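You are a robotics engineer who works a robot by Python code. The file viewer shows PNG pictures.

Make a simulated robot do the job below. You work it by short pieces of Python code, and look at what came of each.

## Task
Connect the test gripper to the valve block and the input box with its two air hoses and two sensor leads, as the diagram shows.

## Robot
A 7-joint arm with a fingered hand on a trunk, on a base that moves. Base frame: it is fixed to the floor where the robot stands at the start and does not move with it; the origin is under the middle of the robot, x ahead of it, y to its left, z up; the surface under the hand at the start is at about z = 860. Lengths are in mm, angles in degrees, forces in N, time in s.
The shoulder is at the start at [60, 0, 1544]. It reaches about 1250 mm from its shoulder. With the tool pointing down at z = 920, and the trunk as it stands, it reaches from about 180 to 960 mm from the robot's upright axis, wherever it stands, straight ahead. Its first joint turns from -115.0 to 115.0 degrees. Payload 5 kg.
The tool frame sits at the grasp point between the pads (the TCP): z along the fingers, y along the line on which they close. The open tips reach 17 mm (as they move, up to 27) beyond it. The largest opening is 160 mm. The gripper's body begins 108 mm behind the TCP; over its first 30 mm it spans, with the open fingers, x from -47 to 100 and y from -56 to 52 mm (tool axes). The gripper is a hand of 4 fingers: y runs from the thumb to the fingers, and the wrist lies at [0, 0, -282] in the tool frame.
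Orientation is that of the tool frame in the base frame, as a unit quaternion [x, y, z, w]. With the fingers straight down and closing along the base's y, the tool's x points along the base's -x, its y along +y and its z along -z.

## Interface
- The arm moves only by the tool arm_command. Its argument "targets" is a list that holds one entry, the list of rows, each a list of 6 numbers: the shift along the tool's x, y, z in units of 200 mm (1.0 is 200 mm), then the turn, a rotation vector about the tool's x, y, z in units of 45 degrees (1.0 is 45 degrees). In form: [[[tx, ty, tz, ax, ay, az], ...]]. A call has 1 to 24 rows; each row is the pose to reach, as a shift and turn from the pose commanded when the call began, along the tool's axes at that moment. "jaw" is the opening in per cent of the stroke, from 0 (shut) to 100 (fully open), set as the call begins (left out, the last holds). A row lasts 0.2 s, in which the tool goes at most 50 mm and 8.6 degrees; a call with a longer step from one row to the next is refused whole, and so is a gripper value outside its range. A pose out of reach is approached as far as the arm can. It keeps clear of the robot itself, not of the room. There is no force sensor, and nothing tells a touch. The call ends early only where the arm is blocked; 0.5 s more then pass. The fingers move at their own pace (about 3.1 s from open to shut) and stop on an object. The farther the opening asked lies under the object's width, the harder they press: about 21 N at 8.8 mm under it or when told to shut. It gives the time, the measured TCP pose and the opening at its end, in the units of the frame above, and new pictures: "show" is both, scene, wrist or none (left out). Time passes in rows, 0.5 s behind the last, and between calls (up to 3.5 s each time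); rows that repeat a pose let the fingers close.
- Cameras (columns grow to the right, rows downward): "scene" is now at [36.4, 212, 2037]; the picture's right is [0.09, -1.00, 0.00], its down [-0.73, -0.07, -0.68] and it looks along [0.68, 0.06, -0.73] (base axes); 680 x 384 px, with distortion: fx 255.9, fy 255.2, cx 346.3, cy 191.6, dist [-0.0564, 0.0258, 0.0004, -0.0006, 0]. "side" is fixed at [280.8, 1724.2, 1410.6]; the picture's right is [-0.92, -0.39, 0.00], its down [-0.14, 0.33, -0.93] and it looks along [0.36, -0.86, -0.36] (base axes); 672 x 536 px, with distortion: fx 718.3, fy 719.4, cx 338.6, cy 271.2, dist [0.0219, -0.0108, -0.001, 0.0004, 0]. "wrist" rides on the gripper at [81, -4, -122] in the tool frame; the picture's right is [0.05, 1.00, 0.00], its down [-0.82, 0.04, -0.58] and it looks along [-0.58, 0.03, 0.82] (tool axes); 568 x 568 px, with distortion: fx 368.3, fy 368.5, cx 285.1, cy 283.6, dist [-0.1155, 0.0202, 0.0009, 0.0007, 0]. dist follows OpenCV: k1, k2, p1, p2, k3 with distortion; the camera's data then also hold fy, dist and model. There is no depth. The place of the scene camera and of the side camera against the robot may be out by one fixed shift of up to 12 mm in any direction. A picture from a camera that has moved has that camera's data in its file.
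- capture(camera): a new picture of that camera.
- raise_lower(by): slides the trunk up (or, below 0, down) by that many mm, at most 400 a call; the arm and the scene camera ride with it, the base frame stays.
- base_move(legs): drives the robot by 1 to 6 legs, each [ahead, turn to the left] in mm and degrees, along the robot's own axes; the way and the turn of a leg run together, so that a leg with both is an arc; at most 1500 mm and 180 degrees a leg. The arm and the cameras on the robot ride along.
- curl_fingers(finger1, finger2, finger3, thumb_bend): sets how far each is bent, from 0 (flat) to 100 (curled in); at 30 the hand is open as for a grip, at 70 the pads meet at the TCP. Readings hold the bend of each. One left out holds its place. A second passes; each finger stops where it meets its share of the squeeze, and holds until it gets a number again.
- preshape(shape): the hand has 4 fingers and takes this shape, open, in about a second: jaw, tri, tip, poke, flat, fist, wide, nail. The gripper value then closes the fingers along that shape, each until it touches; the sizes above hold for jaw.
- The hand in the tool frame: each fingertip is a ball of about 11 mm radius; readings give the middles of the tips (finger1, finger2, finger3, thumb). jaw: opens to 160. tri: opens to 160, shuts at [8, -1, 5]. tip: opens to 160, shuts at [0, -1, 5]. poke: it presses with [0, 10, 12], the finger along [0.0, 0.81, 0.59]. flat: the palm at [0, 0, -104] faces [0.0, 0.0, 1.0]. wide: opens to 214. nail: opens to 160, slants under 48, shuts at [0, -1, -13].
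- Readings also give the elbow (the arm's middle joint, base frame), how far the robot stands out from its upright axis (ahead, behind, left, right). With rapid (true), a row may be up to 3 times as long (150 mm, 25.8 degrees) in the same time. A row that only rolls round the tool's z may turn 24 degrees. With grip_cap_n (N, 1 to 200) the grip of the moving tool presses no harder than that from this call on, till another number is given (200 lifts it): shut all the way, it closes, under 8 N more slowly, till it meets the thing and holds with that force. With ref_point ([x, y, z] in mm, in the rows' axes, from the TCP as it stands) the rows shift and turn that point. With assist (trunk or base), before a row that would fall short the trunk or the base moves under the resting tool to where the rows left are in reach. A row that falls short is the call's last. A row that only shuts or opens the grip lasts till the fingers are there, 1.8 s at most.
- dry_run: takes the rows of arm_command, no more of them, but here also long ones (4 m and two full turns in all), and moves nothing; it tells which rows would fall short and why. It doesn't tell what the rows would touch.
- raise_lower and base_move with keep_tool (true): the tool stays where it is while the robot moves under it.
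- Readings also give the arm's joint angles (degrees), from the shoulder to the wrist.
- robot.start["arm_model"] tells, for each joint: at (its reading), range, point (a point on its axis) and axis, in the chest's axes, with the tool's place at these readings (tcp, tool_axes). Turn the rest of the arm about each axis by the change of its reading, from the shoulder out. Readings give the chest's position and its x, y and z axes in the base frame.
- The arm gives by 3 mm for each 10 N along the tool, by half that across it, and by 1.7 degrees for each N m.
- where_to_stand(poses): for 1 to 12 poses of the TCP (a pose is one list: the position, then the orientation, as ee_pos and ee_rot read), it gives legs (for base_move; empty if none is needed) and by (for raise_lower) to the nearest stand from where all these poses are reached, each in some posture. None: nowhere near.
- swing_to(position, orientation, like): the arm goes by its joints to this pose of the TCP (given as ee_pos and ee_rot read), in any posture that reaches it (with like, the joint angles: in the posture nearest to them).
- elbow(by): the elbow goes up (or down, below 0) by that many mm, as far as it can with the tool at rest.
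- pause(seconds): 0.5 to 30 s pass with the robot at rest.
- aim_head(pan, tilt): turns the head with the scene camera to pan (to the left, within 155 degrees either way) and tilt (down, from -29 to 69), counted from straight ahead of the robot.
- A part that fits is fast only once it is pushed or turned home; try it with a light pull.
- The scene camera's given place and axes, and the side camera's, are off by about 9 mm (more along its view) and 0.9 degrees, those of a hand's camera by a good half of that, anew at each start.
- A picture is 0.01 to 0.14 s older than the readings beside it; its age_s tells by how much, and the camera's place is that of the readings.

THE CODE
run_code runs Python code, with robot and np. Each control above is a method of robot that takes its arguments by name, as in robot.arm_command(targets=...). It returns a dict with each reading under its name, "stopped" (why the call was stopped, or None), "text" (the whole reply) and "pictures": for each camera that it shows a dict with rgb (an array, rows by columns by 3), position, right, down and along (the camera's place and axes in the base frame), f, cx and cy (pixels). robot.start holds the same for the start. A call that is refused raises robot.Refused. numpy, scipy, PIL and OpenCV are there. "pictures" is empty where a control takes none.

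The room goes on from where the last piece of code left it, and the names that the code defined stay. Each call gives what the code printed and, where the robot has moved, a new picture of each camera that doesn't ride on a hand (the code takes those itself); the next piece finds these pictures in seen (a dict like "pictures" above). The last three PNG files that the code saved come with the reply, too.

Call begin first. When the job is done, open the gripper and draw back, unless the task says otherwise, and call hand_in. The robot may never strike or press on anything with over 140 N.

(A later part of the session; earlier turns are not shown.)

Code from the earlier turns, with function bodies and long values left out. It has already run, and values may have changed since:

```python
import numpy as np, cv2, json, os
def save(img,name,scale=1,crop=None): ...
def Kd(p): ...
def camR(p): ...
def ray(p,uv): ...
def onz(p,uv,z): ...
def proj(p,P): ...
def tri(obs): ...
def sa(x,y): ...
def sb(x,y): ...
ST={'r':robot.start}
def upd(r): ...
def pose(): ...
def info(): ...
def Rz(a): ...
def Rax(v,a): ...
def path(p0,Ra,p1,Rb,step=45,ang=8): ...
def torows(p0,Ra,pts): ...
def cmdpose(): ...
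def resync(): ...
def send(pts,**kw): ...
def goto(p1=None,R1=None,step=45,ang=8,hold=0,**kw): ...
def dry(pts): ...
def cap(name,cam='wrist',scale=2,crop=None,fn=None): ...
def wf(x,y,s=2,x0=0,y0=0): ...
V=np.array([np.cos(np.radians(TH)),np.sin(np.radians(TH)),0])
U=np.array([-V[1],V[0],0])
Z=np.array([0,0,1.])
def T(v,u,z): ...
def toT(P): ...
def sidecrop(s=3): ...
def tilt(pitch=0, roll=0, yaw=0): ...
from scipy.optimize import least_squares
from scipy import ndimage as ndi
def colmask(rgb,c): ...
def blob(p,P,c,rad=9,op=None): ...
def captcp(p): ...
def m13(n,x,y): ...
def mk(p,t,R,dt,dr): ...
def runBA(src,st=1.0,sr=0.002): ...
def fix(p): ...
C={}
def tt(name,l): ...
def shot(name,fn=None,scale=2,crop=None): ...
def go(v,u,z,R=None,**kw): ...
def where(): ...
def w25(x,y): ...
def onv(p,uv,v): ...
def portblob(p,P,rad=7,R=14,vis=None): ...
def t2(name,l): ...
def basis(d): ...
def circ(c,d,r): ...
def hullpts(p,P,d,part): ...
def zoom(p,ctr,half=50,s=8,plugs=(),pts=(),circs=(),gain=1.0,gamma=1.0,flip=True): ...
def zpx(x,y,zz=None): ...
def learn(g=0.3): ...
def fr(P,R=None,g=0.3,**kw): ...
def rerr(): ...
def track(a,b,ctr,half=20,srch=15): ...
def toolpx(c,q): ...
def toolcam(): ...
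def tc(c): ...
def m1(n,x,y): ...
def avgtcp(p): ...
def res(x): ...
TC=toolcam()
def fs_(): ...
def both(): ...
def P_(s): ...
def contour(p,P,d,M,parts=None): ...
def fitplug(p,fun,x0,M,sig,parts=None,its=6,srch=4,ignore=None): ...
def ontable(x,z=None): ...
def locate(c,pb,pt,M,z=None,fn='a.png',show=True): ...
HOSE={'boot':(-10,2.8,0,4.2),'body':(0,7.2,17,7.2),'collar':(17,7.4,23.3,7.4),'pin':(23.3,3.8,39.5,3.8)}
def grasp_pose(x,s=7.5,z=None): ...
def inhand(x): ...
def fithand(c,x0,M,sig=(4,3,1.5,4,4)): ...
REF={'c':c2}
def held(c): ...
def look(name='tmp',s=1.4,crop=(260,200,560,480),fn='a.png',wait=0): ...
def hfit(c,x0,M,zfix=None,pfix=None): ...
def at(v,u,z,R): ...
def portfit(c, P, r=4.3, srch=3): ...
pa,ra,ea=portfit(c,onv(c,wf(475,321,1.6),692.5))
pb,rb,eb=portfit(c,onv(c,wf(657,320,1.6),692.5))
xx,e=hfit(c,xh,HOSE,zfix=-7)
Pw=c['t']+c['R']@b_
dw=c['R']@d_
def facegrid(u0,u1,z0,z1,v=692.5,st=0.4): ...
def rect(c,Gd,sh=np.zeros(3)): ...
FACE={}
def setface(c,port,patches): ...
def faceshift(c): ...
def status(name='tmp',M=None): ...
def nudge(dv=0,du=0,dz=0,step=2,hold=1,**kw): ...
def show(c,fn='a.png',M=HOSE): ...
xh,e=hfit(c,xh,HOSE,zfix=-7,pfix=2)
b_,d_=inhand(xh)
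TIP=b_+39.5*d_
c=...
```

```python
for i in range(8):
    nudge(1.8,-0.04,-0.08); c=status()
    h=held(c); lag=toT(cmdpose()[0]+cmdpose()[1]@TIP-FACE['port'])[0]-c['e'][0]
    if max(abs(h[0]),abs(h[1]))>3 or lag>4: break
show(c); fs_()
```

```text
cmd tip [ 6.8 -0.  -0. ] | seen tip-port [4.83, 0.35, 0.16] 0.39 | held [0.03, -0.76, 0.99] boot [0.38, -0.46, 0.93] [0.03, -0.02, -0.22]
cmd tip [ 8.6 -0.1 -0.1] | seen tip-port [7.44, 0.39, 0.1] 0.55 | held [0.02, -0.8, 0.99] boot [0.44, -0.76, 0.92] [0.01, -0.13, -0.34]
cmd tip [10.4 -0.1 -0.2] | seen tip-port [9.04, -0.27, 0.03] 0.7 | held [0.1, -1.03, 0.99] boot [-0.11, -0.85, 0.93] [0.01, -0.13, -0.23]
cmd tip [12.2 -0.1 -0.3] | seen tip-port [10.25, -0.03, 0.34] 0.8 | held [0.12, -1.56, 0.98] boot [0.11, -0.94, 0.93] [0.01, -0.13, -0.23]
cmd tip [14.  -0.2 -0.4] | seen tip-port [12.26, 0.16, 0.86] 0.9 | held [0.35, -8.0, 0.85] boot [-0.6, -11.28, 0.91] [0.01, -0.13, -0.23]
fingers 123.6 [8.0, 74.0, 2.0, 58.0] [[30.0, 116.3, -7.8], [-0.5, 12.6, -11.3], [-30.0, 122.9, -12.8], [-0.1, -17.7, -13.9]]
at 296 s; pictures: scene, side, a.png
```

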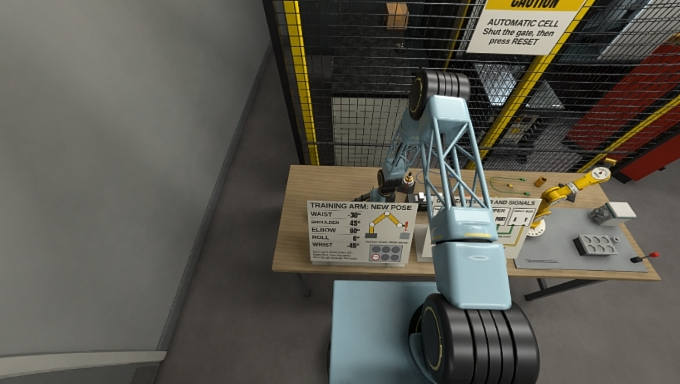

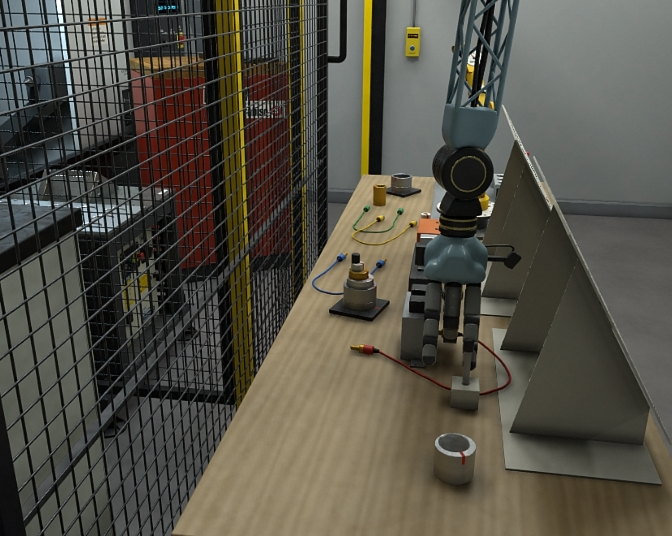

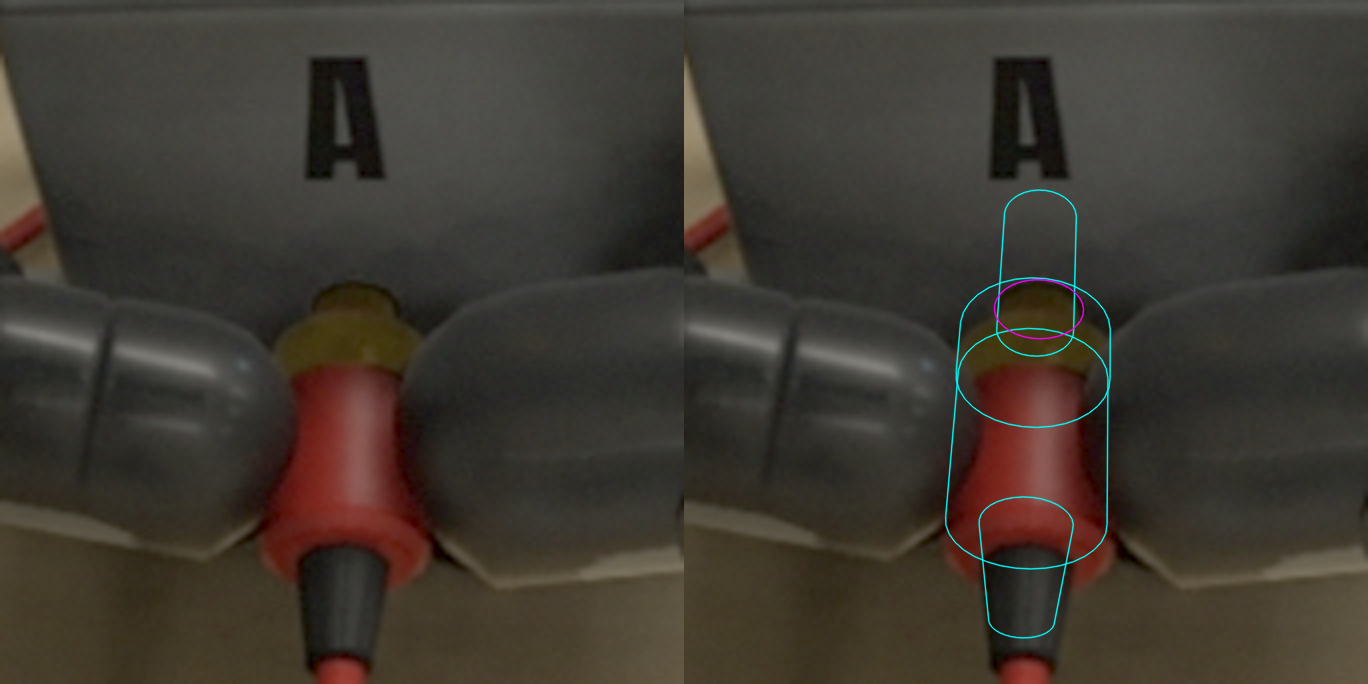

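```python
xx,e=hfit(c,[11,-1.8,-7,2,0],{k:HOSE[k] for k in('boot','body','collar')},zfix=-7,pfix=2); print(xx,e)
goto(jaw=13,hold=6); fs_(); c1=shot('tmp1')
nudge(-(xx[0]+9.5),0,0,step=3); nudge(0,0,-5,step=2.5); c2=shot('A1')
z1=zoom(c1,proj(TC,[-14,-1,-7])[0],95,3.6,gamma=.6); z2=zoom(c2,proj(TC,[-14,-1,-7])[0],95,3.6,gamma=.6)
save(np.hstack([z1,z2]),'a.png'); where()
```

```text
[10.9 -2.1 -7.   2.  -0.1] (78, -0.0, 0.25)
nail 21.6 [4.0, 70.0, 2.0, 55.0] [[30.0, 120.9, -11.1], [-0.2, 21.2, -12.7], [-30.0, 122.9, -12.8], [0.1, -22.9, -14.1]]
T [653.8 518.5 879.2] err [ 0.3  1.  -0.1] J [0.4, 76.0, 4.8, 101.0, -12.4, 2.9, -75.9] elbowT [ 585.1  458.8 1617.2] w 21.6 t 301.4
at 301 s; pictures: scene, side, a.png
```

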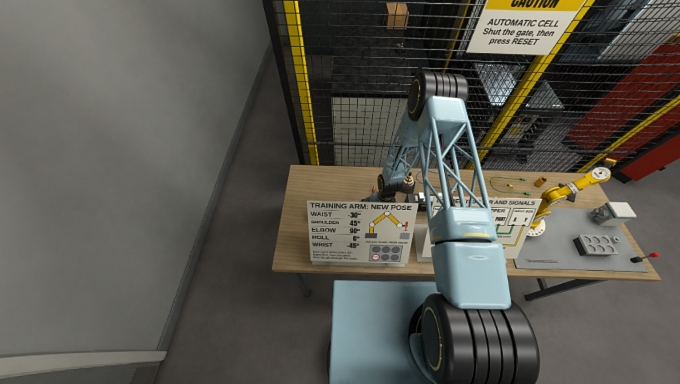

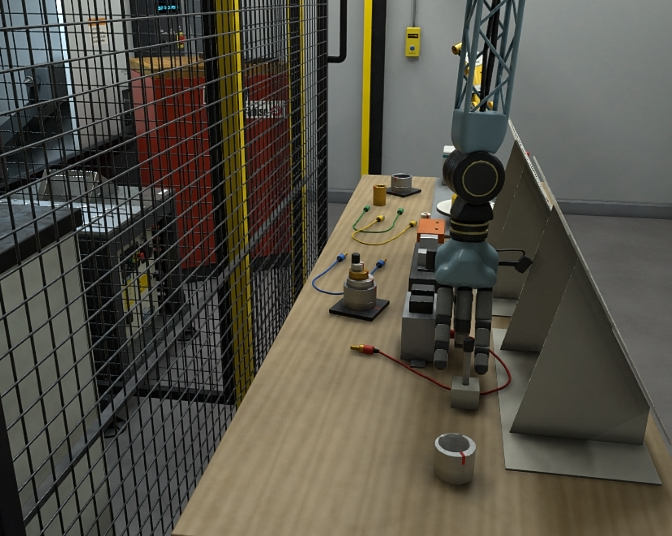

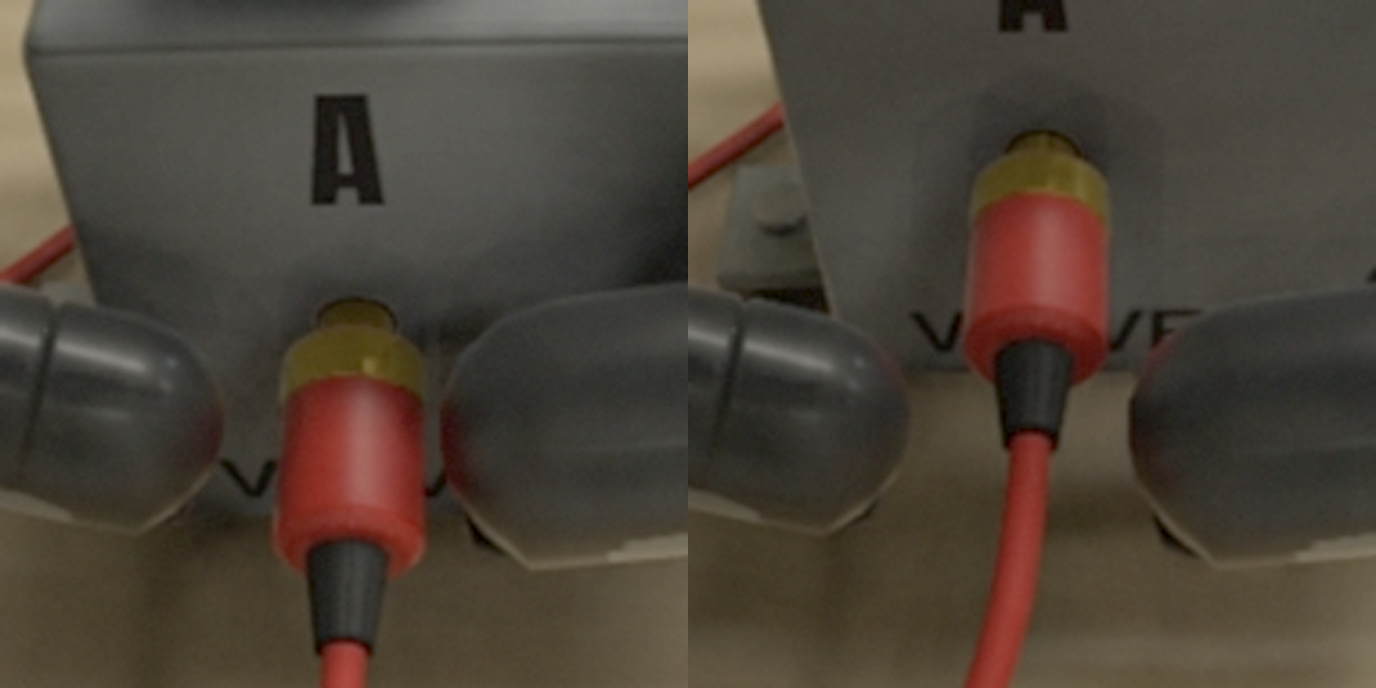

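```python
def depthfit(c,M,x0,L=39.5,port=None):
    port=c['port'] if port is None else port
    def fun(x):
        d=Rz(x[2])@Rax(U,x[1])@V; return port+T(0,x[3],x[4])+d*(x[0]-L),d
    x,e=fitplug(c,fun,x0,{k:M[k] for k in M if k!='pin'},[8,3,3,.3,.3],parts=['body','collar'],srch=4)
    return x,e,fun(x)
def status2(M,x0,name='tmp',L=39.5):
    c=shot(name); sh,q=faceshift(c); c['port']=FACE['port']+sh
    x,e,(P,d)=depthfit(c,M,x0,L); c['plug']=(P,d)
    tcp=toT(c['t']-c['port']); cm=toT(cmdpose()[0]-FACE['port'])
    print('cmd',cm,'seen',tcp,q,'| depth,pitch,yaw',x[:3],e,'| back in tool',c['R'].T@(P-c['t']),'w',ST['r']['fingertips'][1][1],ST['r']['fingertips'][3][1])
    return c,x
def show2(c,M=HOSE,fn='a.png',r=4.5):
    ctr=proj(c,c['port']-V*17)[0]
    save(np.hstack([zoom(c,ctr,75,4.4,gamma=.55),zoom(c,ctr,75,4.4,plugs=[(*c['plug'],M)],circs=[(c['port'],V,r)],gamma=.55)]),fn)
setface(C['A0'],pa,[(507,526,901,921),(480,547,922,930)])
nudge(0,-1.2,0); c,xd=status2(HOSE,[8,0,0,0,0])
goto(jaw=3.5,hold=6); fs_(); c,xd=status2(HOSE,xd)
upd(robot.curl_fingers(finger1=0,finger3=0)); fs_()
for i in range(5):
    nudge(1.8,0,0); c,xd=status2(HOSE,xd)
show2(c)
```

```text
cmd [-39.    0.9 -10.8] seen [-38.4   1.8 -11.2] 0.27 | depth,pitch,yaw [8.3 5.6 0.6] (116, 0.0, 0.25) | back in tool [ -7.4  -1.2 -14.2] w 21.2 -22.9
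nail 5.2 [2.0, 73.0, 3.0, 60.0] [[30.6, 123.2, -15.4], [-0.4, 13.0, -10.4], [-30.5, 121.8, -12.5], [0.3, -15.5, -12.8]]
cmd [-39.    0.9 -10.8] seen [-38.5   1.  -11.1] 0.25 | depth,pitch,yaw [8.4 3.9 0.1] (95, -0.0, 0.26) | back in tool [ -7.5  -0.4 -13.3] w 13.0 -15.5
fingers 130.4 [0.0, 73.0, 5.0, 60.0] [[30.3, 125.8, -17.2], [-0.4, 13.0, -10.4], [-30.2, 119.0, -10.3], [0.3, -15.5, -12.8]]
cmd [-37.2   0.9 -10.8] seen [-37.2   2.  -11.3] 0.28 | depth,pitch,yaw [ 8.4  3.2 -1. ] (92, -0.01, 0.26) | back in tool [ -6.2  -0.5 -13.3] w 13.0 -15.5
cmd [-35.4   0.9 -10.8] seen [-36.    1.2 -11.5] 0.31 | depth,pitch,yaw [ 7.9  4.4 -0. ] (87, -0.02, 0.25) | back in tool [ -4.5  -0.1 -14.4] w 13.0 -15.5
cmd [-33.6   0.9 -10.8] seen [-35.4   1.3 -11.6] 0.37 | depth,pitch,yaw [ 8.9  0.9 -0.2] (89, 0.01, 0.24) | back in tool [ -4.8  -0.3 -12.4] w 13.0 -16.5
cmd [-31.8   0.9 -10.8] seen [-34.3   1.5 -11.5] 0.34 | depth,pitch,yaw [ 8.8  2.  -0.5] (85, -0.0, 0.25) | back in tool [ -3.6  -0.  -12.9] w 13.0 -17.4
cmd [-30.    0.9 -10.8] seen [-32.2   1.6 -11.3] 0.35 | depth,pitch,yaw [ 8.9  4.1 -0.6] (91, 0.0, 0.25) | back in tool [ -1.7   0.  -13.8] w 14.9 -17.4
at 309 s; pictures: scene, side, a.png
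```

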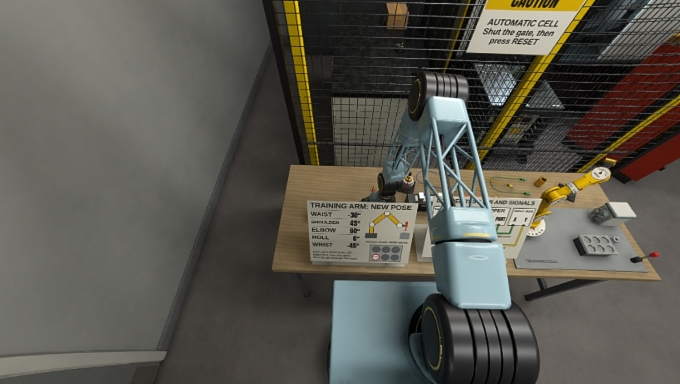

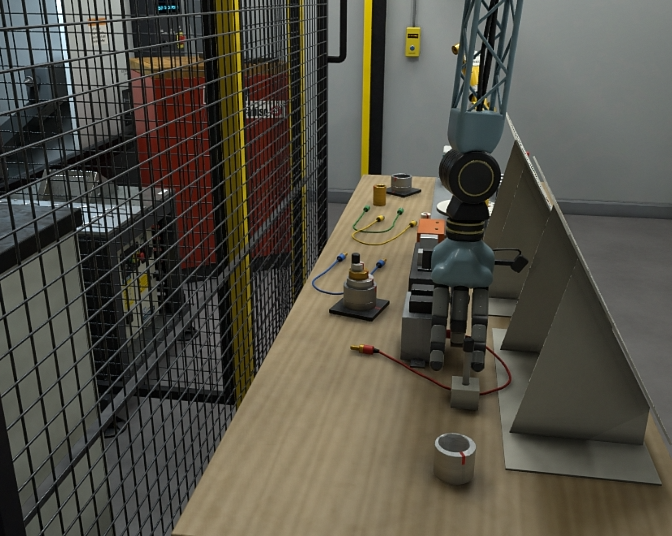

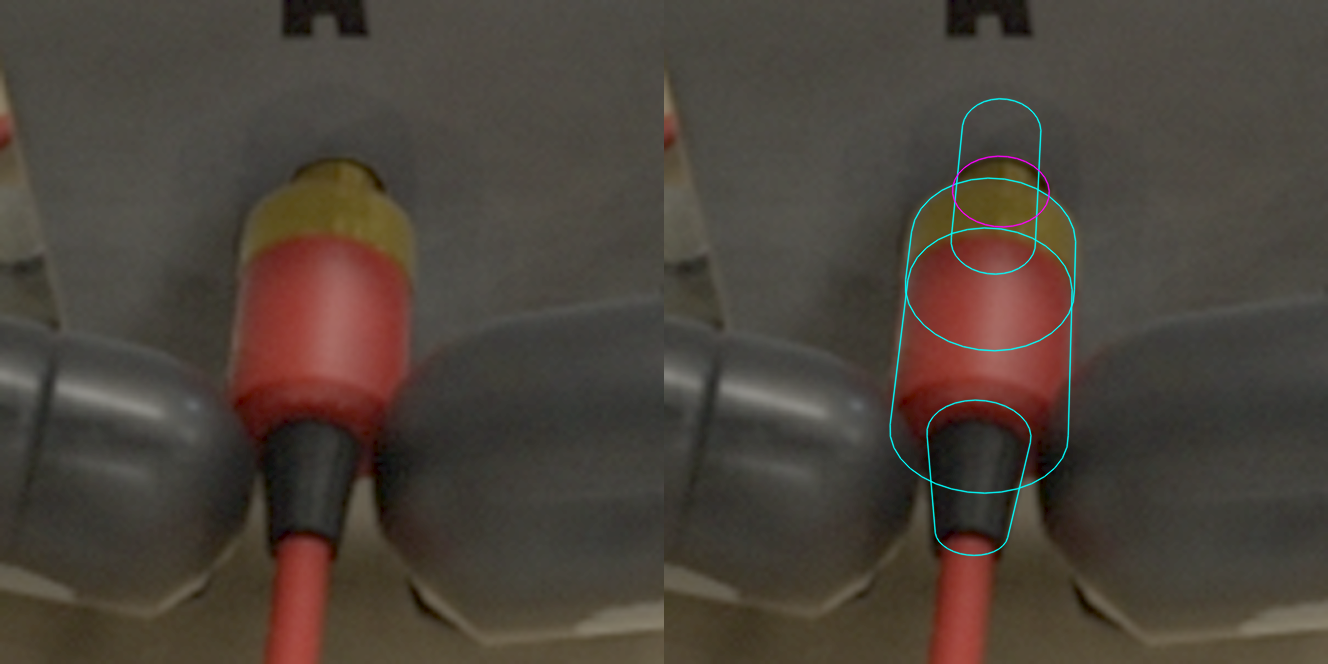

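```python
nudge(-7,0,0); c,xd=status2(HOSE,xd)
upd(robot.preshape(shape='nail')) if False else None
goto(jaw=13,hold=6); fs_()
nudge(12.5,-0.5,-1.2,step=3); c,xd=status2(HOSE,xd)
goto(jaw=3,grip_cap_n=200,hold=10); fs_(); c,xd=status2(HOSE,xd); c0=c
for i in range(3):
    nudge(-1.0,0,0); c,xd=status2(HOSE,xd); print('   plug in image',track(c0['rgb'],c['rgb'],proj(TC,[8,-1,-13])[0],14,14))
show2(c)
```

```text
cmd [-37.    0.9 -10.8] seen [-35.9   1.2 -11.1] 0.33 | depth,pitch,yaw [ 8.6  6.4 -0.5] (92, -0.02, 0.25) | back in tool [ -5.2   0.2 -14.9] w 13.3 -15.2
nail 21.7 [2.0, 70.0, 3.0, 55.0] [[29.6, 124.3, -15.5], [0.4, 21.3, -12.4], [-30.9, 121.0, -12.2], [-0.6, -23.5, -14.6]]
cmd [-24.5   0.4 -12. ] seen [-24.5   0.5 -11.6] 0.46 | depth,pitch,yaw [9.6 4.9 0.1] (119, 0.05, 0.48) | back in tool [  5.2   0.6 -13.8] w 21.3 -23.5
nail 10.0 [27.0, 73.0, 26.0, 58.0] [[30.5, 95.0, 3.7], [-0.2, 15.2, -11.7], [-31.1, 94.8, 4.5], [0.0, -16.8, -14.7]]
cmd [-24.5   0.4 -12. ] seen [-24.5   0.3 -11.6] 0.42 | depth,pitch,yaw [10.6 -0.5 -2.9] (78, -0.2, 0.28) | back in tool [  4.4   1.2 -11.2] w 15.2 -16.8
cmd [-25.5   0.4 -12. ] seen [-24.7   0.4 -11.6] 0.41 | depth,pitch,yaw [11.  -2.9 -3.4] (82, -0.0, 0.26) | back in tool [  3.7   1.2 -10. ] w 15.2 -16.8
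   plug in image [0.03, 0.38, 0.98]
cmd [-26.5   0.4 -12. ] seen [-25.2   0.5 -11.7] 0.42 | depth,pitch,yaw [10.8 -4.3 -3.9] (81, -0.0, 0.26) | back in tool [ 3.4  1.2 -9.5] w 15.2 -16.8
   plug in image [0.08, 0.64, 0.98]
cmd [-27.5   0.4 -12. ] seen [-26.4   0.7 -11.9] 0.43 | depth,pitch,yaw [ 9.6 -4.7 -4. ] (91, 0.02, 0.47) | back in tool [ 3.3  1.2 -9.4] w 15.2 -16.8
   plug in image [0.05, 0.4, 0.98]
at 318 s; pictures: scene, side, a.png
```

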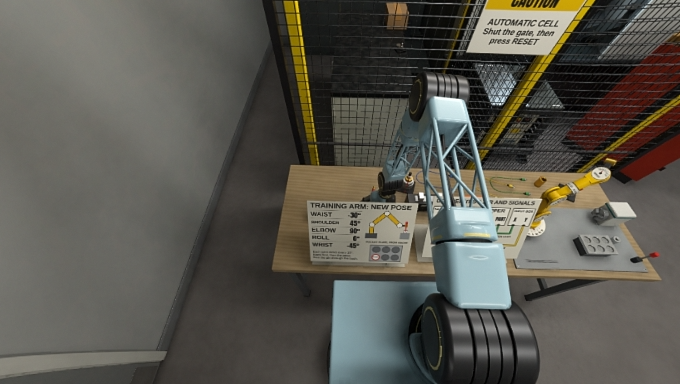

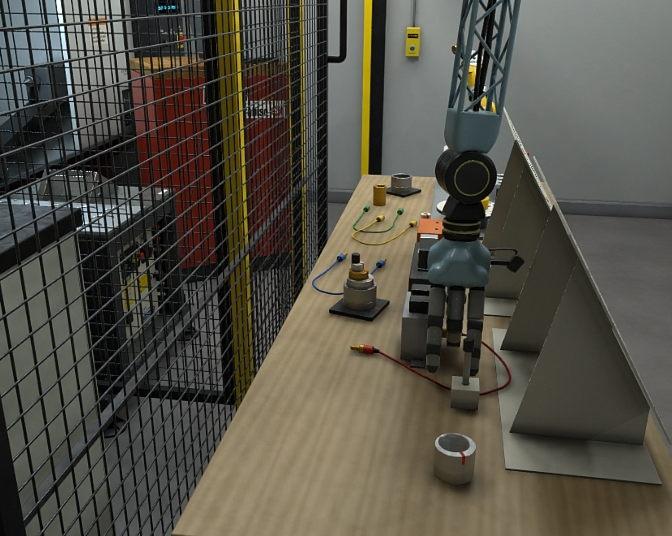

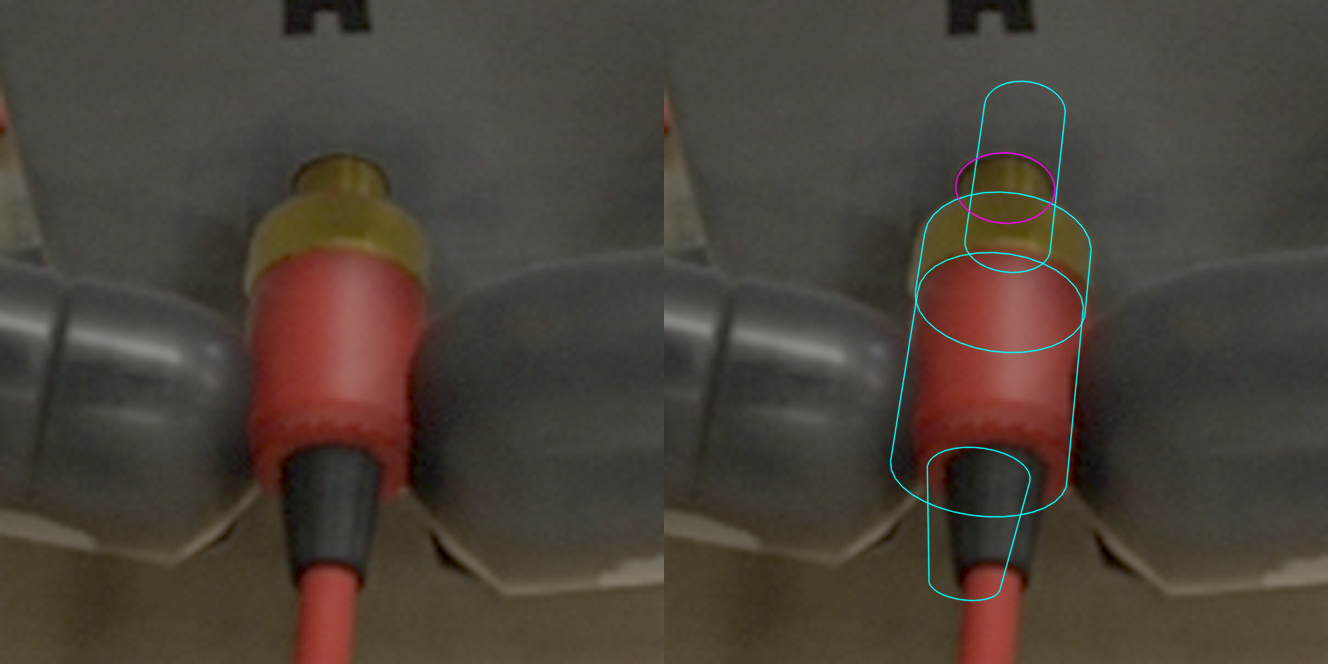

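```python
def status3(c0,name='tmp'):
    c=shot(name); sh,q=faceshift(c); c['port']=FACE['port']+sh
    tcp=toT(c['t']-c['port']); cm=toT(cmdpose()[0]-FACE['port']); sl=track(c0['rgb'],c['rgb'],proj(TC,[12,-1,-13])[0],14,20)
    print('cmd',cm,'seen',tcp,q,'lag %.1f'%(cm[0]-tcp[0]),'slip',sl,rerr(),ST['r']['width']); c['lag']=cm[0]-tcp[0]; c['slip']=sl; c['seen']=tcp; return c
def show3(cs,fn='a.png'):
    save(np.hstack([zoom(c,proj(c,c['port']-V*17)[0],75,4,gamma=.55) for c in cs]),fn)
nudge(3,0,0); c=status3(c0); ca=c
for i in range(9):
    nudge(1.3,0,0); c=status3(c0)
    if c['lag']>5 or abs(c['slip'][1])>5: break
show3([ca,c])
```

```text
cmd [-24.5   0.4 -12. ] seen [-26.    0.7 -12.3] 0.42 lag 1.5 slip [0.28, -1.7, 0.99] [0.03, -0.02, -0.22] 10.0
cmd [-23.2   0.4 -12. ] seen [-25.1   0.7 -12.1] 0.42 lag 1.9 slip [0.23, -1.38, 0.99] [0.03, -0.02, -0.22] 10.0
cmd [-21.9   0.4 -12. ] seen [-24.4   0.7 -12.1] 0.42 lag 2.5 slip [0.28, -2.13, 0.99] [0.03, -0.02, -0.22] 10.0
cmd [-20.6   0.4 -12. ] seen [-23.7   0.7 -12.3] 0.43 lag 3.1 slip [0.32, -2.11, 0.99] [0.03, -0.02, -0.22] 10.0
cmd [-19.3   0.4 -12. ] seen [-23.5   0.8 -12.6] 0.45 lag 4.2 slip [0.29, -2.6, 0.99] [0.03, -0.02, -0.22] 10.0
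cmd [-18.    0.4 -12. ] seen [-22.9   0.8 -12.7] 0.45 lag 4.8 slip [0.6, -2.92, 0.98] [0.03, -0.02, -0.22] 10.0
cmd [-16.7   0.4 -12. ] seen [-18.4   1.1 -12. ] 0.5 lag 1.7 slip [-0.48, -11.89, 0.98] [0.03, -0.02, -0.22] 7.8
at 323 s; pictures: scene, side, a.png
```

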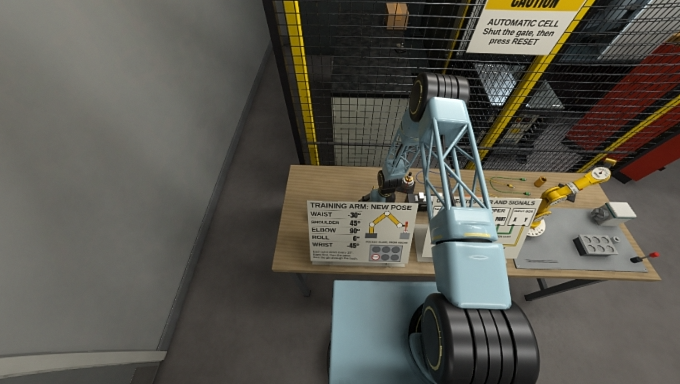

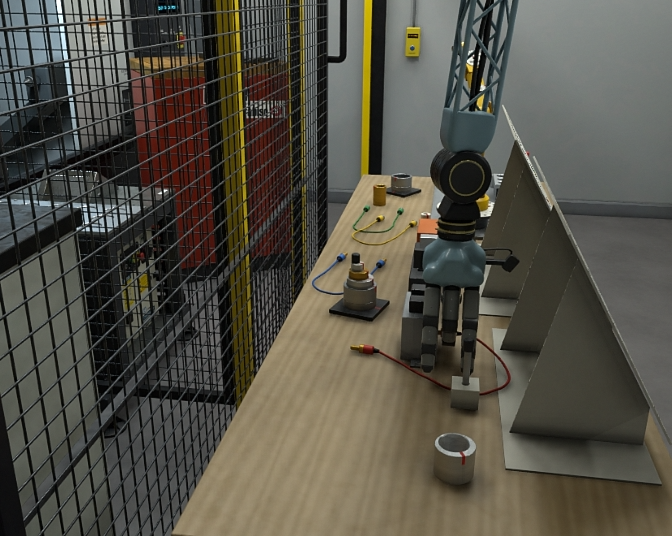

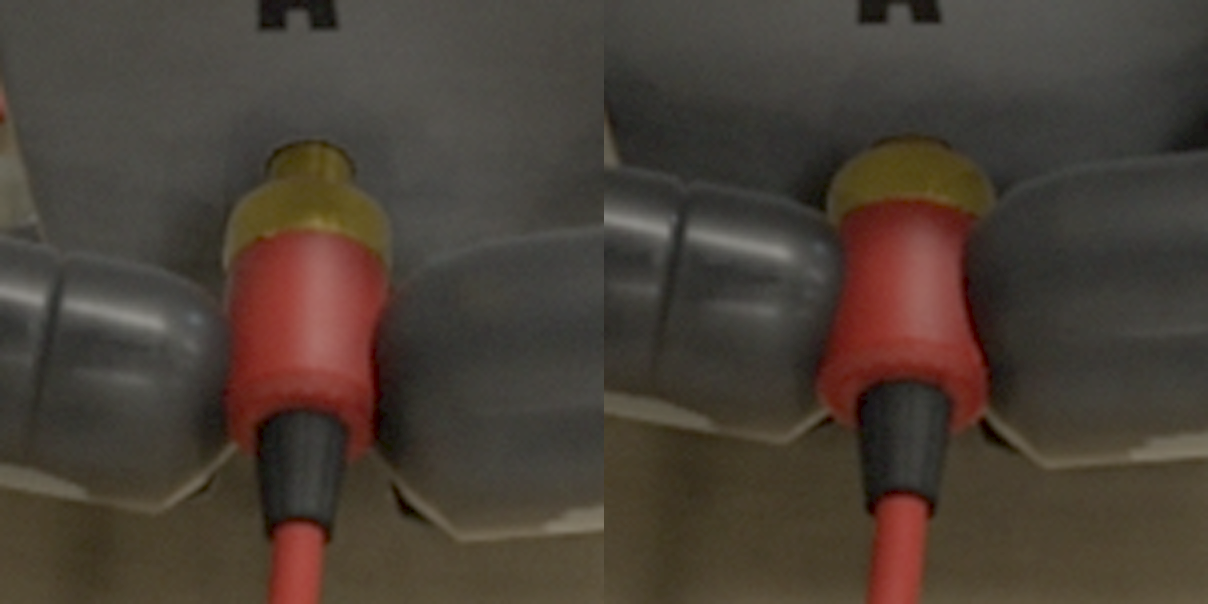

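```python
nudge(-1.5,0,0); goto(jaw=13,hold=7); fs_()
nudge(-15,0,0,step=4); c,xd=status2(HOSE,[11,0,0,0,0],'A2'); cA=c
nudge(0,0,60,step=8); c,xd2=status2(HOSE,xd,'A3'); cB=c
nudge(20,-60,60,step=10)
ps=[robot.capture(camera='side')['pictures']['side']['rgb'].astype('f4') for i in range(2)]
sd=np.mean(ps,0).astype('u1')
a=cv2.resize(sd[305:365,420:490],None,fx=10,fy=10,interpolation=cv2.INTER_CUBIC)
save(np.hstack([zoom(cA,proj(cA,cA['port']-V*17)[0],62,4.8,gamma=.55)[:600],zoom(cA,proj(cA,cA['port']-V*17)[0],62,4.8,plugs=[(*cA['plug'],HOSE)],gamma=.55)[:600],np.clip(255*(a/255.)**.6,0,255).astype('u1')]),'a.png')
```

```text
nail 21.7 [1.0, 70.0, 2.0, 55.0] [[30.3, 125.0, -15.1], [-0.1, 21.3, -12.2], [-29.6, 124.4, -15.2], [-0.1, -22.9, -13.4]]
cmd [-33.2   0.4 -12. ] seen [-31.9   0.6 -12.7] 0.38 | depth,pitch,yaw [10.5  5.8  0.9] (124, 0.0, 0.25) | back in tool [ -3.    0.  -15.4] w 21.3 -22.9
cmd [-33.2   0.4  48. ] seen [-31.8   0.1  46.5] 0.63 | depth,pitch,yaw [10.6  9.   1. ] (92, 0.24, 0.25) | back in tool [-3.1 -3.5 42.4] w 21.3 -22.9
at 332 s; pictures: scene, side, a.png
```

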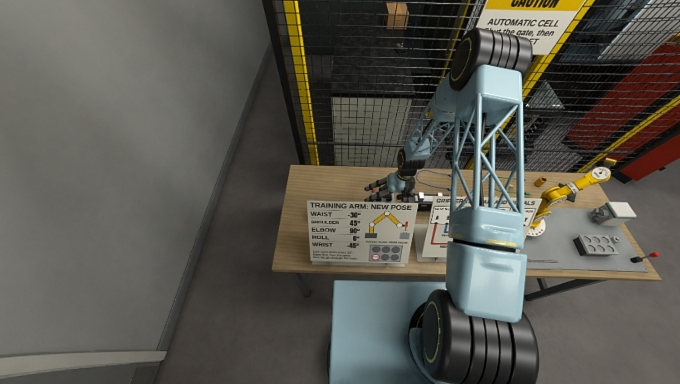

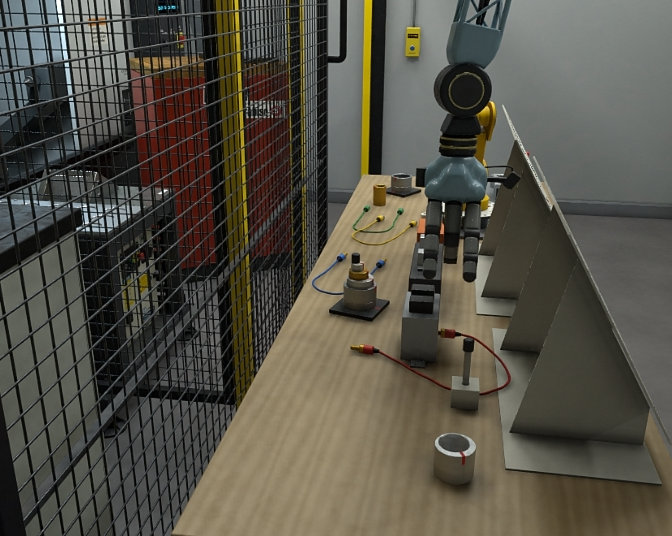

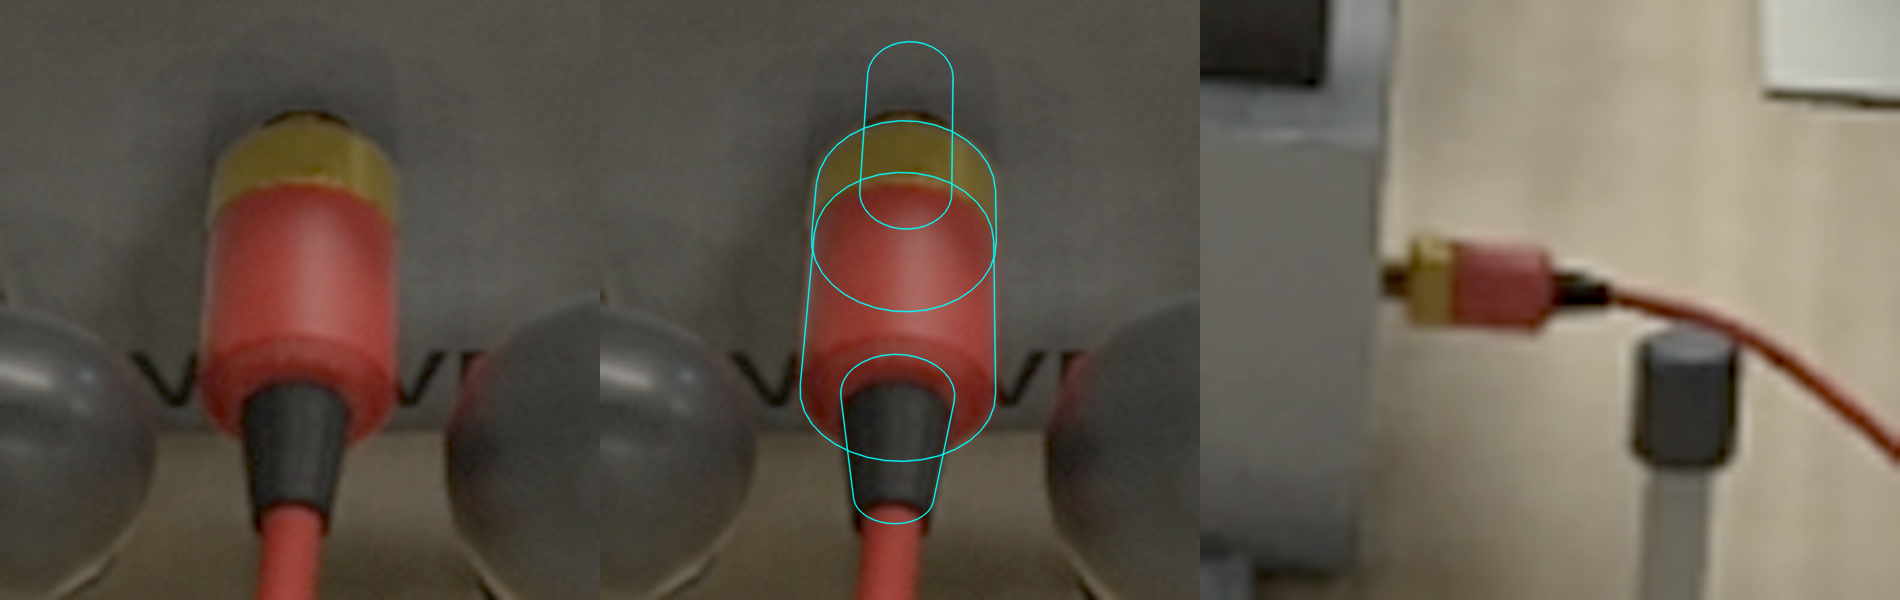

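```python
def rel(v,u,z,R=None,**kw): return goto(FACE['port']+T(v,u,z),R,**kw)
rel(-33.2,0.4,48,step=10); rel(-33.2,0.4,-11.5,step=8); rel(-23.3,0.2,-11.5,step=3,hold=2)
c=shot('tmp'); c=status3(c)
goto(jaw=3,grip_cap_n=200,hold=10); fs_(); c0=shot('tmp0'); c0=status3(c0,'tmp0')
for i in range(4):
    nudge(-0.8,0,0); c=status3(c0)
    if c['lag']<-3 or c['seen'][0]<c0['seen'][0]-1.8: break
show3([c0,c])
```

```text
cmd [-23.3   0.2 -11.5] seen [-22.8   0.5 -11.5] 0.47 lag -0.5 slip [-0.01, -0.04, 1.0] [0.03, -0.02, -0.22] 21.7
nail 9.8 [28.0, 73.0, 27.0, 58.0] [[29.9, 94.5, 3.7], [0.3, 15.0, -12.4], [-29.5, 94.1, 3.5], [0.0, -18.1, -15.2]]
cmd [-23.3   0.2 -11.5] seen [-23.2   0.7 -11.3] 0.44 lag -0.1 slip [-0.02, -0.01, 1.0] [0.03, -0.02, -0.22] 9.8
cmd [-24.1   0.2 -11.5] seen [-23.1   0.6 -11.3] 0.44 lag -1.0 slip [0.23, -0.45, 0.99] [0.01, -0.13, -0.23] 9.8
cmd [-24.9   0.2 -11.5] seen [-23.3   0.8 -11.4] 0.44 lag -1.6 slip [0.09, 0.01, 1.0] [0.03, -0.02, -0.22] 9.8
cmd [-25.7   0.2 -11.5] seen [-23.7   0.4 -11.4] 0.44 lag -2.0 slip [-0.05, 0.38, 0.99] [0.03, -0.02, -0.22] 9.9
cmd [-26.5   0.2 -11.5] seen [-23.9   0.8 -11.5] 0.43 lag -2.6 slip [-0.17, 0.38, 0.99] [0.03, -0.02, -0.22] 9.9
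at 343 s; pictures: scene, side, a.png
```

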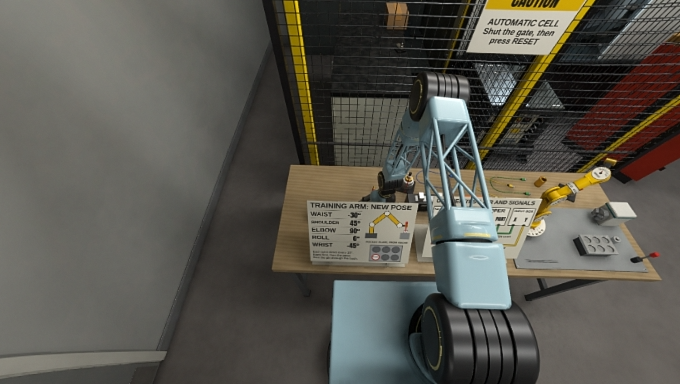

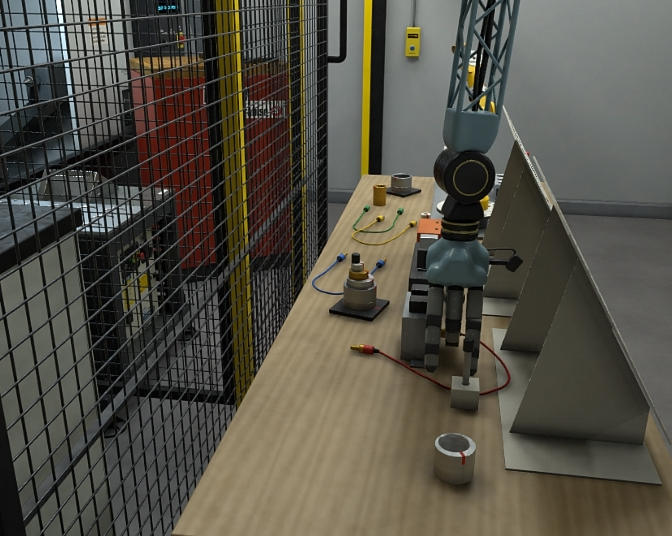

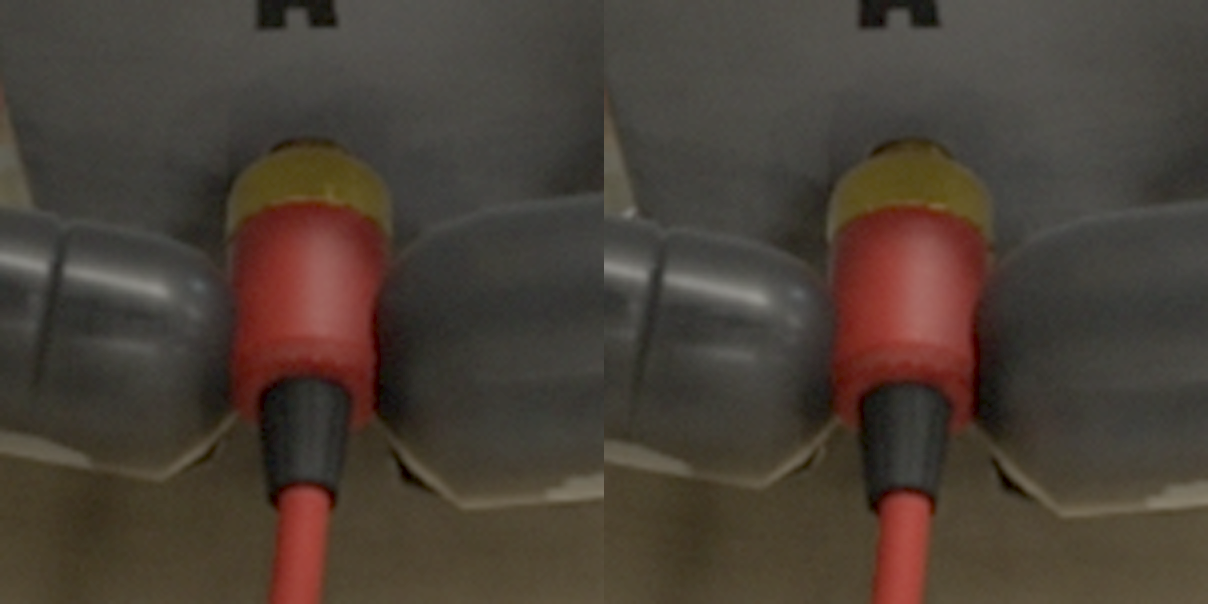

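```python
def collar(c,ref):
    # shift of the plug's collar along the port axis against a reference picture (mm, + is deeper)
    def G(c,dv):
        ss,aa=np.meshgrid(np.arange(-19,-7,.25),np.radians(np.arange(-55,56,5))); R_=c['R']; up=-R_[:,2]-V*(-R_[:,2]@V); up/=np.linalg.norm(up); sd=np.cross(up,V)
        P=c['port']+V*(ss+dv)[...,None]+7.2*(np.cos(aa)[...,None]*up+np.sin(aa)[...,None]*sd)
        uv=proj(c,P.reshape(-1,3)); im=c['rgb'].astype('f4')+4; h=cv2.GaussianBlur((im[...,0]-im[...,1]+0.5*(im[...,2]-im[...,1]))/im.sum(2),(0,0),.6)
        return ndi.map_coordinates(h,[uv[:,1],uv[:,0]],order=1).reshape(ss.shape).mean(0)
    a=np.gradient(G(ref,0)); dvs=np.arange(-6,8,.1); sc=[np.corrcoef(a,np.gradient(G(c,dv)))[0,1] for dv in dvs]; i=int(np.argmax(sc)); return round(dvs[i],1),round(sc[i],2)
cref=cA
print(collar(c0,cref),collar(c,cref))
nudge(3.2,0,0)
for i in range(4):
    nudge(1.1,0,0); c=status3(c0); print('   depth change',collar(c,cref))
    if abs(c['slip'][1])>4: break
c1=c
rel(-23,0.2,-11.5); goto(jaw=13,hold=7)
rel(-37.5,0.4,-12,step=4,hold=2); goto(jaw=2,hold=10); fs_(); c0=shot('tmp0'); c0=status3(c0,'tmp0'); print('   depth change',collar(c0,cref))
for i in range(8):
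    nudge(1.5,0,0); c=status3(c0); print('   depth change',collar(c,cref))
    if c['lag']>6.5 or c['seen'][0]>-27: break
show3([c1,c]); fs_()
```

```text
(np.float64(0.3), np.float64(1.0)) (np.float64(-0.2), np.float64(0.99))
cmd [-22.2   0.2 -11.5] seen [-23.4   0.6 -11.7] 0.44 lag 1.2 slip [-0.34, -0.79, 0.99] [0.01, -0.13, -0.23] 9.9
   depth change (np.float64(-0.3), np.float64(0.99))
cmd [-21.1   0.2 -11.5] seen [-23.2   0.3 -11.9] 0.44 lag 2.1 slip [-0.04, -1.51, 0.99] [0.01, -0.13, -0.23] 9.9
   depth change (np.float64(-0.4), np.float64(1.0))
cmd [-20.    0.2 -11.5] seen [-22.9   0.5 -12. ] 0.44 lag 2.9 slip [0.05, -2.14, 0.99] [0.01, -0.13, -0.23] 10.3
   depth change (np.float64(-0.5), np.float64(1.0))
cmd [-18.9   0.2 -11.5] seen [-22.8   0.3 -12.2] 0.44 lag 3.9 slip [0.59, -2.4, 0.98] [0.03, -0.02, -0.22] 10.3
   depth change (np.float64(-0.6), np.float64(1.0))
nail 2.9 [4.0, 74.0, 6.0, 60.0] [[29.7, 121.7, -12.5], [0.3, 12.1, -11.1], [-30.9, 117.8, -8.9], [0.4, -15.2, -14.2]]
cmd [-37.5   0.4 -12. ] seen [-37.6  -0.  -11.9] 0.3 lag 0.1 slip [0.0, 0.01, 1.0] [0.03, -0.02, -0.22] 2.9
   depth change (np.float64(-0.3), np.float64(0.98))
cmd [-36.    0.4 -12. ] seen [-37.3   0.1 -12. ] 0.3 lag 1.3 slip [0.05, 0.05, 1.0] [0.03, -0.01, -0.34] 2.9
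   depth change (np.float64(-0.3), np.float64(0.99))
cmd [-34.5   0.4 -12. ] seen [-36.2   0.2 -12.2] 0.32 lag 1.7 slip [-0.21, -0.34, 0.99] [0.03, -0.01, -0.34] 2.9
   depth change (np.float64(-0.3), np.float64(0.99))
cmd [-33.    0.4 -12. ] seen [-35.7   0.2 -12.3] 0.33 lag 2.7 slip [-0.03, 0.12, 1.0] [0.03, -0.01, -0.34] 2.9
   depth change (np.float64(-0.3), np.float64(0.99))
cmd [-31.5   0.4 -12. ] seen [-35.    0.3 -12.6] 0.34 lag 3.5 slip [-0.01, 0.31, 0.99] [0.03, -0.01, -0.34] 2.9
   depth change (np.float64(-0.5), np.float64(1.0))
cmd [-30.    0.4 -12. ] seen [-34.6   0.5 -12.6] 0.34 lag 4.6 slip [0.09, 0.62, 0.99] [0.03, -0.01, -0.34] 2.9
   depth change (np.float64(-0.5), np.float64(1.0))
cmd [-28.5   0.4 -12. ] seen [-34.2   0.5 -12.8] 0.35 lag 5.7 slip [0.85, -0.58, 0.99] [0.03, -0.01, -0.34] 2.9
   depth change (np.float64(-0.6), np.float64(1.0))
cmd [-27.    0.4 -12. ] seen [-33.6   0.6 -12.5] 0.38 lag 6.6 slip [1.9, -1.15, 0.98] [0.04, 0.1, -0.33] 3.0
   depth change (np.float64(-0.4), np.float64(1.0))
nail 3.0 [3.0, 73.0, 3.0, 60.0] [[29.7, 121.7, -12.5], [-0.2, 13.1, -10.1], [-29.7, 123.2, -13.0], [0.1, -16.0, -14.3]]
at 357 s; pictures: scene, side, a.png
```

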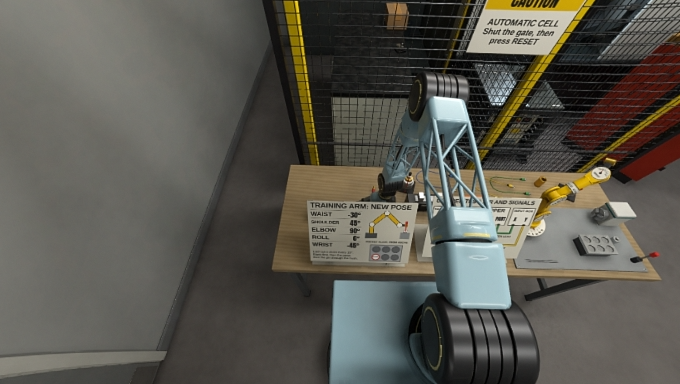

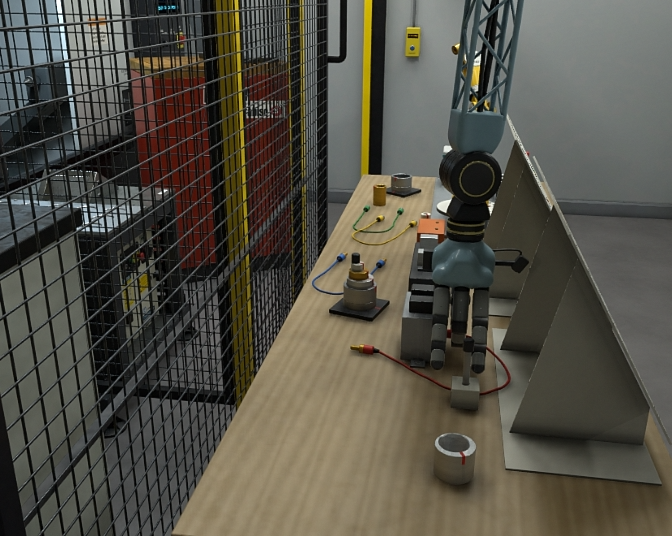

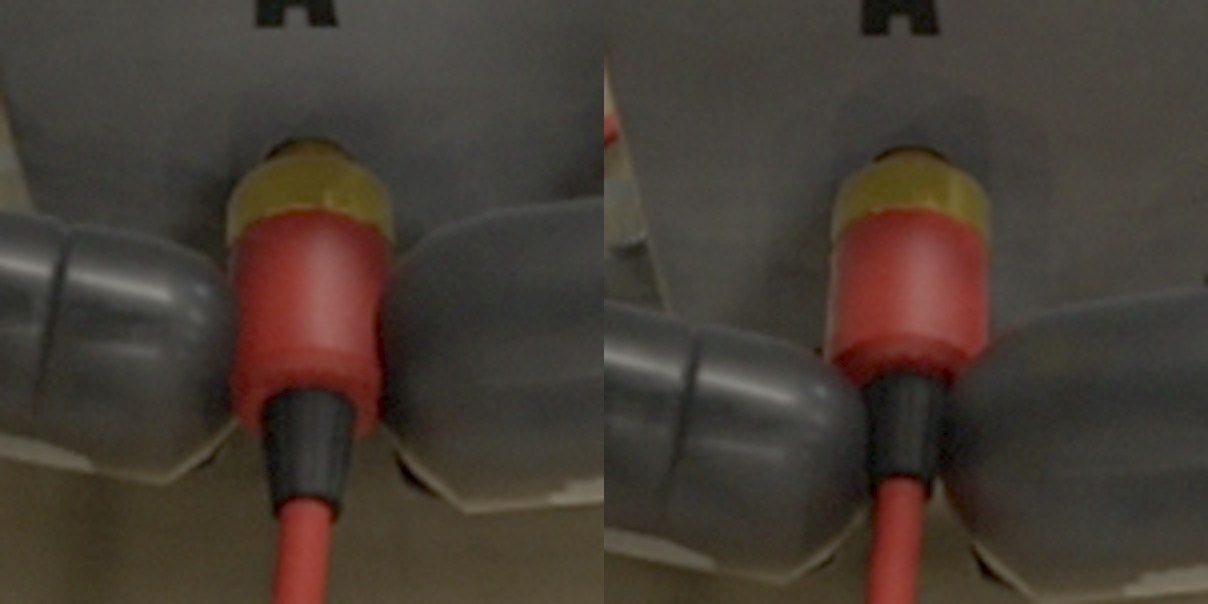

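```python
for du,dz in [(1.4,-12),(2.4,-12),(1.4,-10.5),(1.4,-9.3),(0.4,-10.5),(-1.0,-12),(0.4,-13.5),(1.4,-14.3),(1.2,-12)]:
    rel(-29.5,du,dz,step=1,hold=1); c=status3(c0); print('   depth change',*collar(c,cref))
c1=c
rel(-38,1.2,-12,step=3,hold=1); c=status3(c0); print('   depth change',*collar(c,cref))
show3([c1,c]); fs_()
```

```text
cmd [-29.5   1.4 -12. ] seen [-33.3   1.4 -12.4] 0.36 lag 3.8 slip [2.05, -0.64, 0.98] [0.03, -0.01, -0.34] 3.1
   depth change -0.0 1.0
cmd [-29.5   2.4 -12. ] seen [-33.2   1.8 -12.1] 0.35 lag 3.7 slip [2.92, -3.82, 0.98] [0.03, -0.01, -0.34] 3.1
   depth change 0.1 0.99
cmd [-29.5   1.4 -10.5] seen [-33.1   1.6 -11.4] 0.35 lag 3.6 slip [2.1, -0.24, 0.97] [0.03, -0.01, -0.34] 3.0
   depth change 0.5 0.99
cmd [-29.5   1.4  -9.3] seen [-33.1   1.4 -10.9] 0.36 lag 3.6 slip [3.01, -2.06, 0.98] [0.03, -0.01, -0.34] 3.0
   depth change 1.1 0.99
cmd [-29.5   0.4 -10.5] seen [-33.1   0.6 -11. ] 0.35 lag 3.6 slip [2.02, -1.61, 0.98] [0.04, 0.1, -0.33] 3.0
   depth change 1.0 1.0
cmd [-29.5  -1.  -12. ] seen [-33.   -0.  -11.9] 0.34 lag 3.5 slip [1.23, 1.77, 0.98] [0.04, 0.1, -0.22] 3.0
   depth change 0.5 0.99
cmd [-29.5   0.4 -13.5] seen [-32.4   0.4 -13.4] 0.37 lag 2.9 slip [1.96, 0.13, 0.98] [-0.1, -0.12, -0.23] 3.8
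   depth change 0.2 0.99
cmd [-29.5   1.4 -14.3] seen [-32.4   1.3 -13.9] 0.37 lag 2.9 slip [1.22, 2.11, 0.98] [-0.1, -0.12, -0.23] 3.9
   depth change 0.3 0.99
cmd [-29.5   1.2 -12. ] seen [-32.4   1.2 -13.1] 0.39 lag 2.9 slip [1.82, -0.45, 0.98] [-0.09, -0.0, -0.22] 3.8
   depth change 0.8 0.99
cmd [-38.    1.2 -12. ] seen [-37.5   1.4 -12.1] 0.3 lag -0.5 slip [0.94, -1.04, 0.98] [-0.09, -0.0, -0.22] 2.5
   depth change 1.6 0.99
nail 2.5 [9.0, 74.0, 8.0, 60.0] [[29.3, 117.1, -9.4], [0.3, 11.8, -11.3], [-29.7, 116.9, -9.3], [0.1, -15.4, -14.1]]
at 367 s; pictures: scene, side, a.png
```

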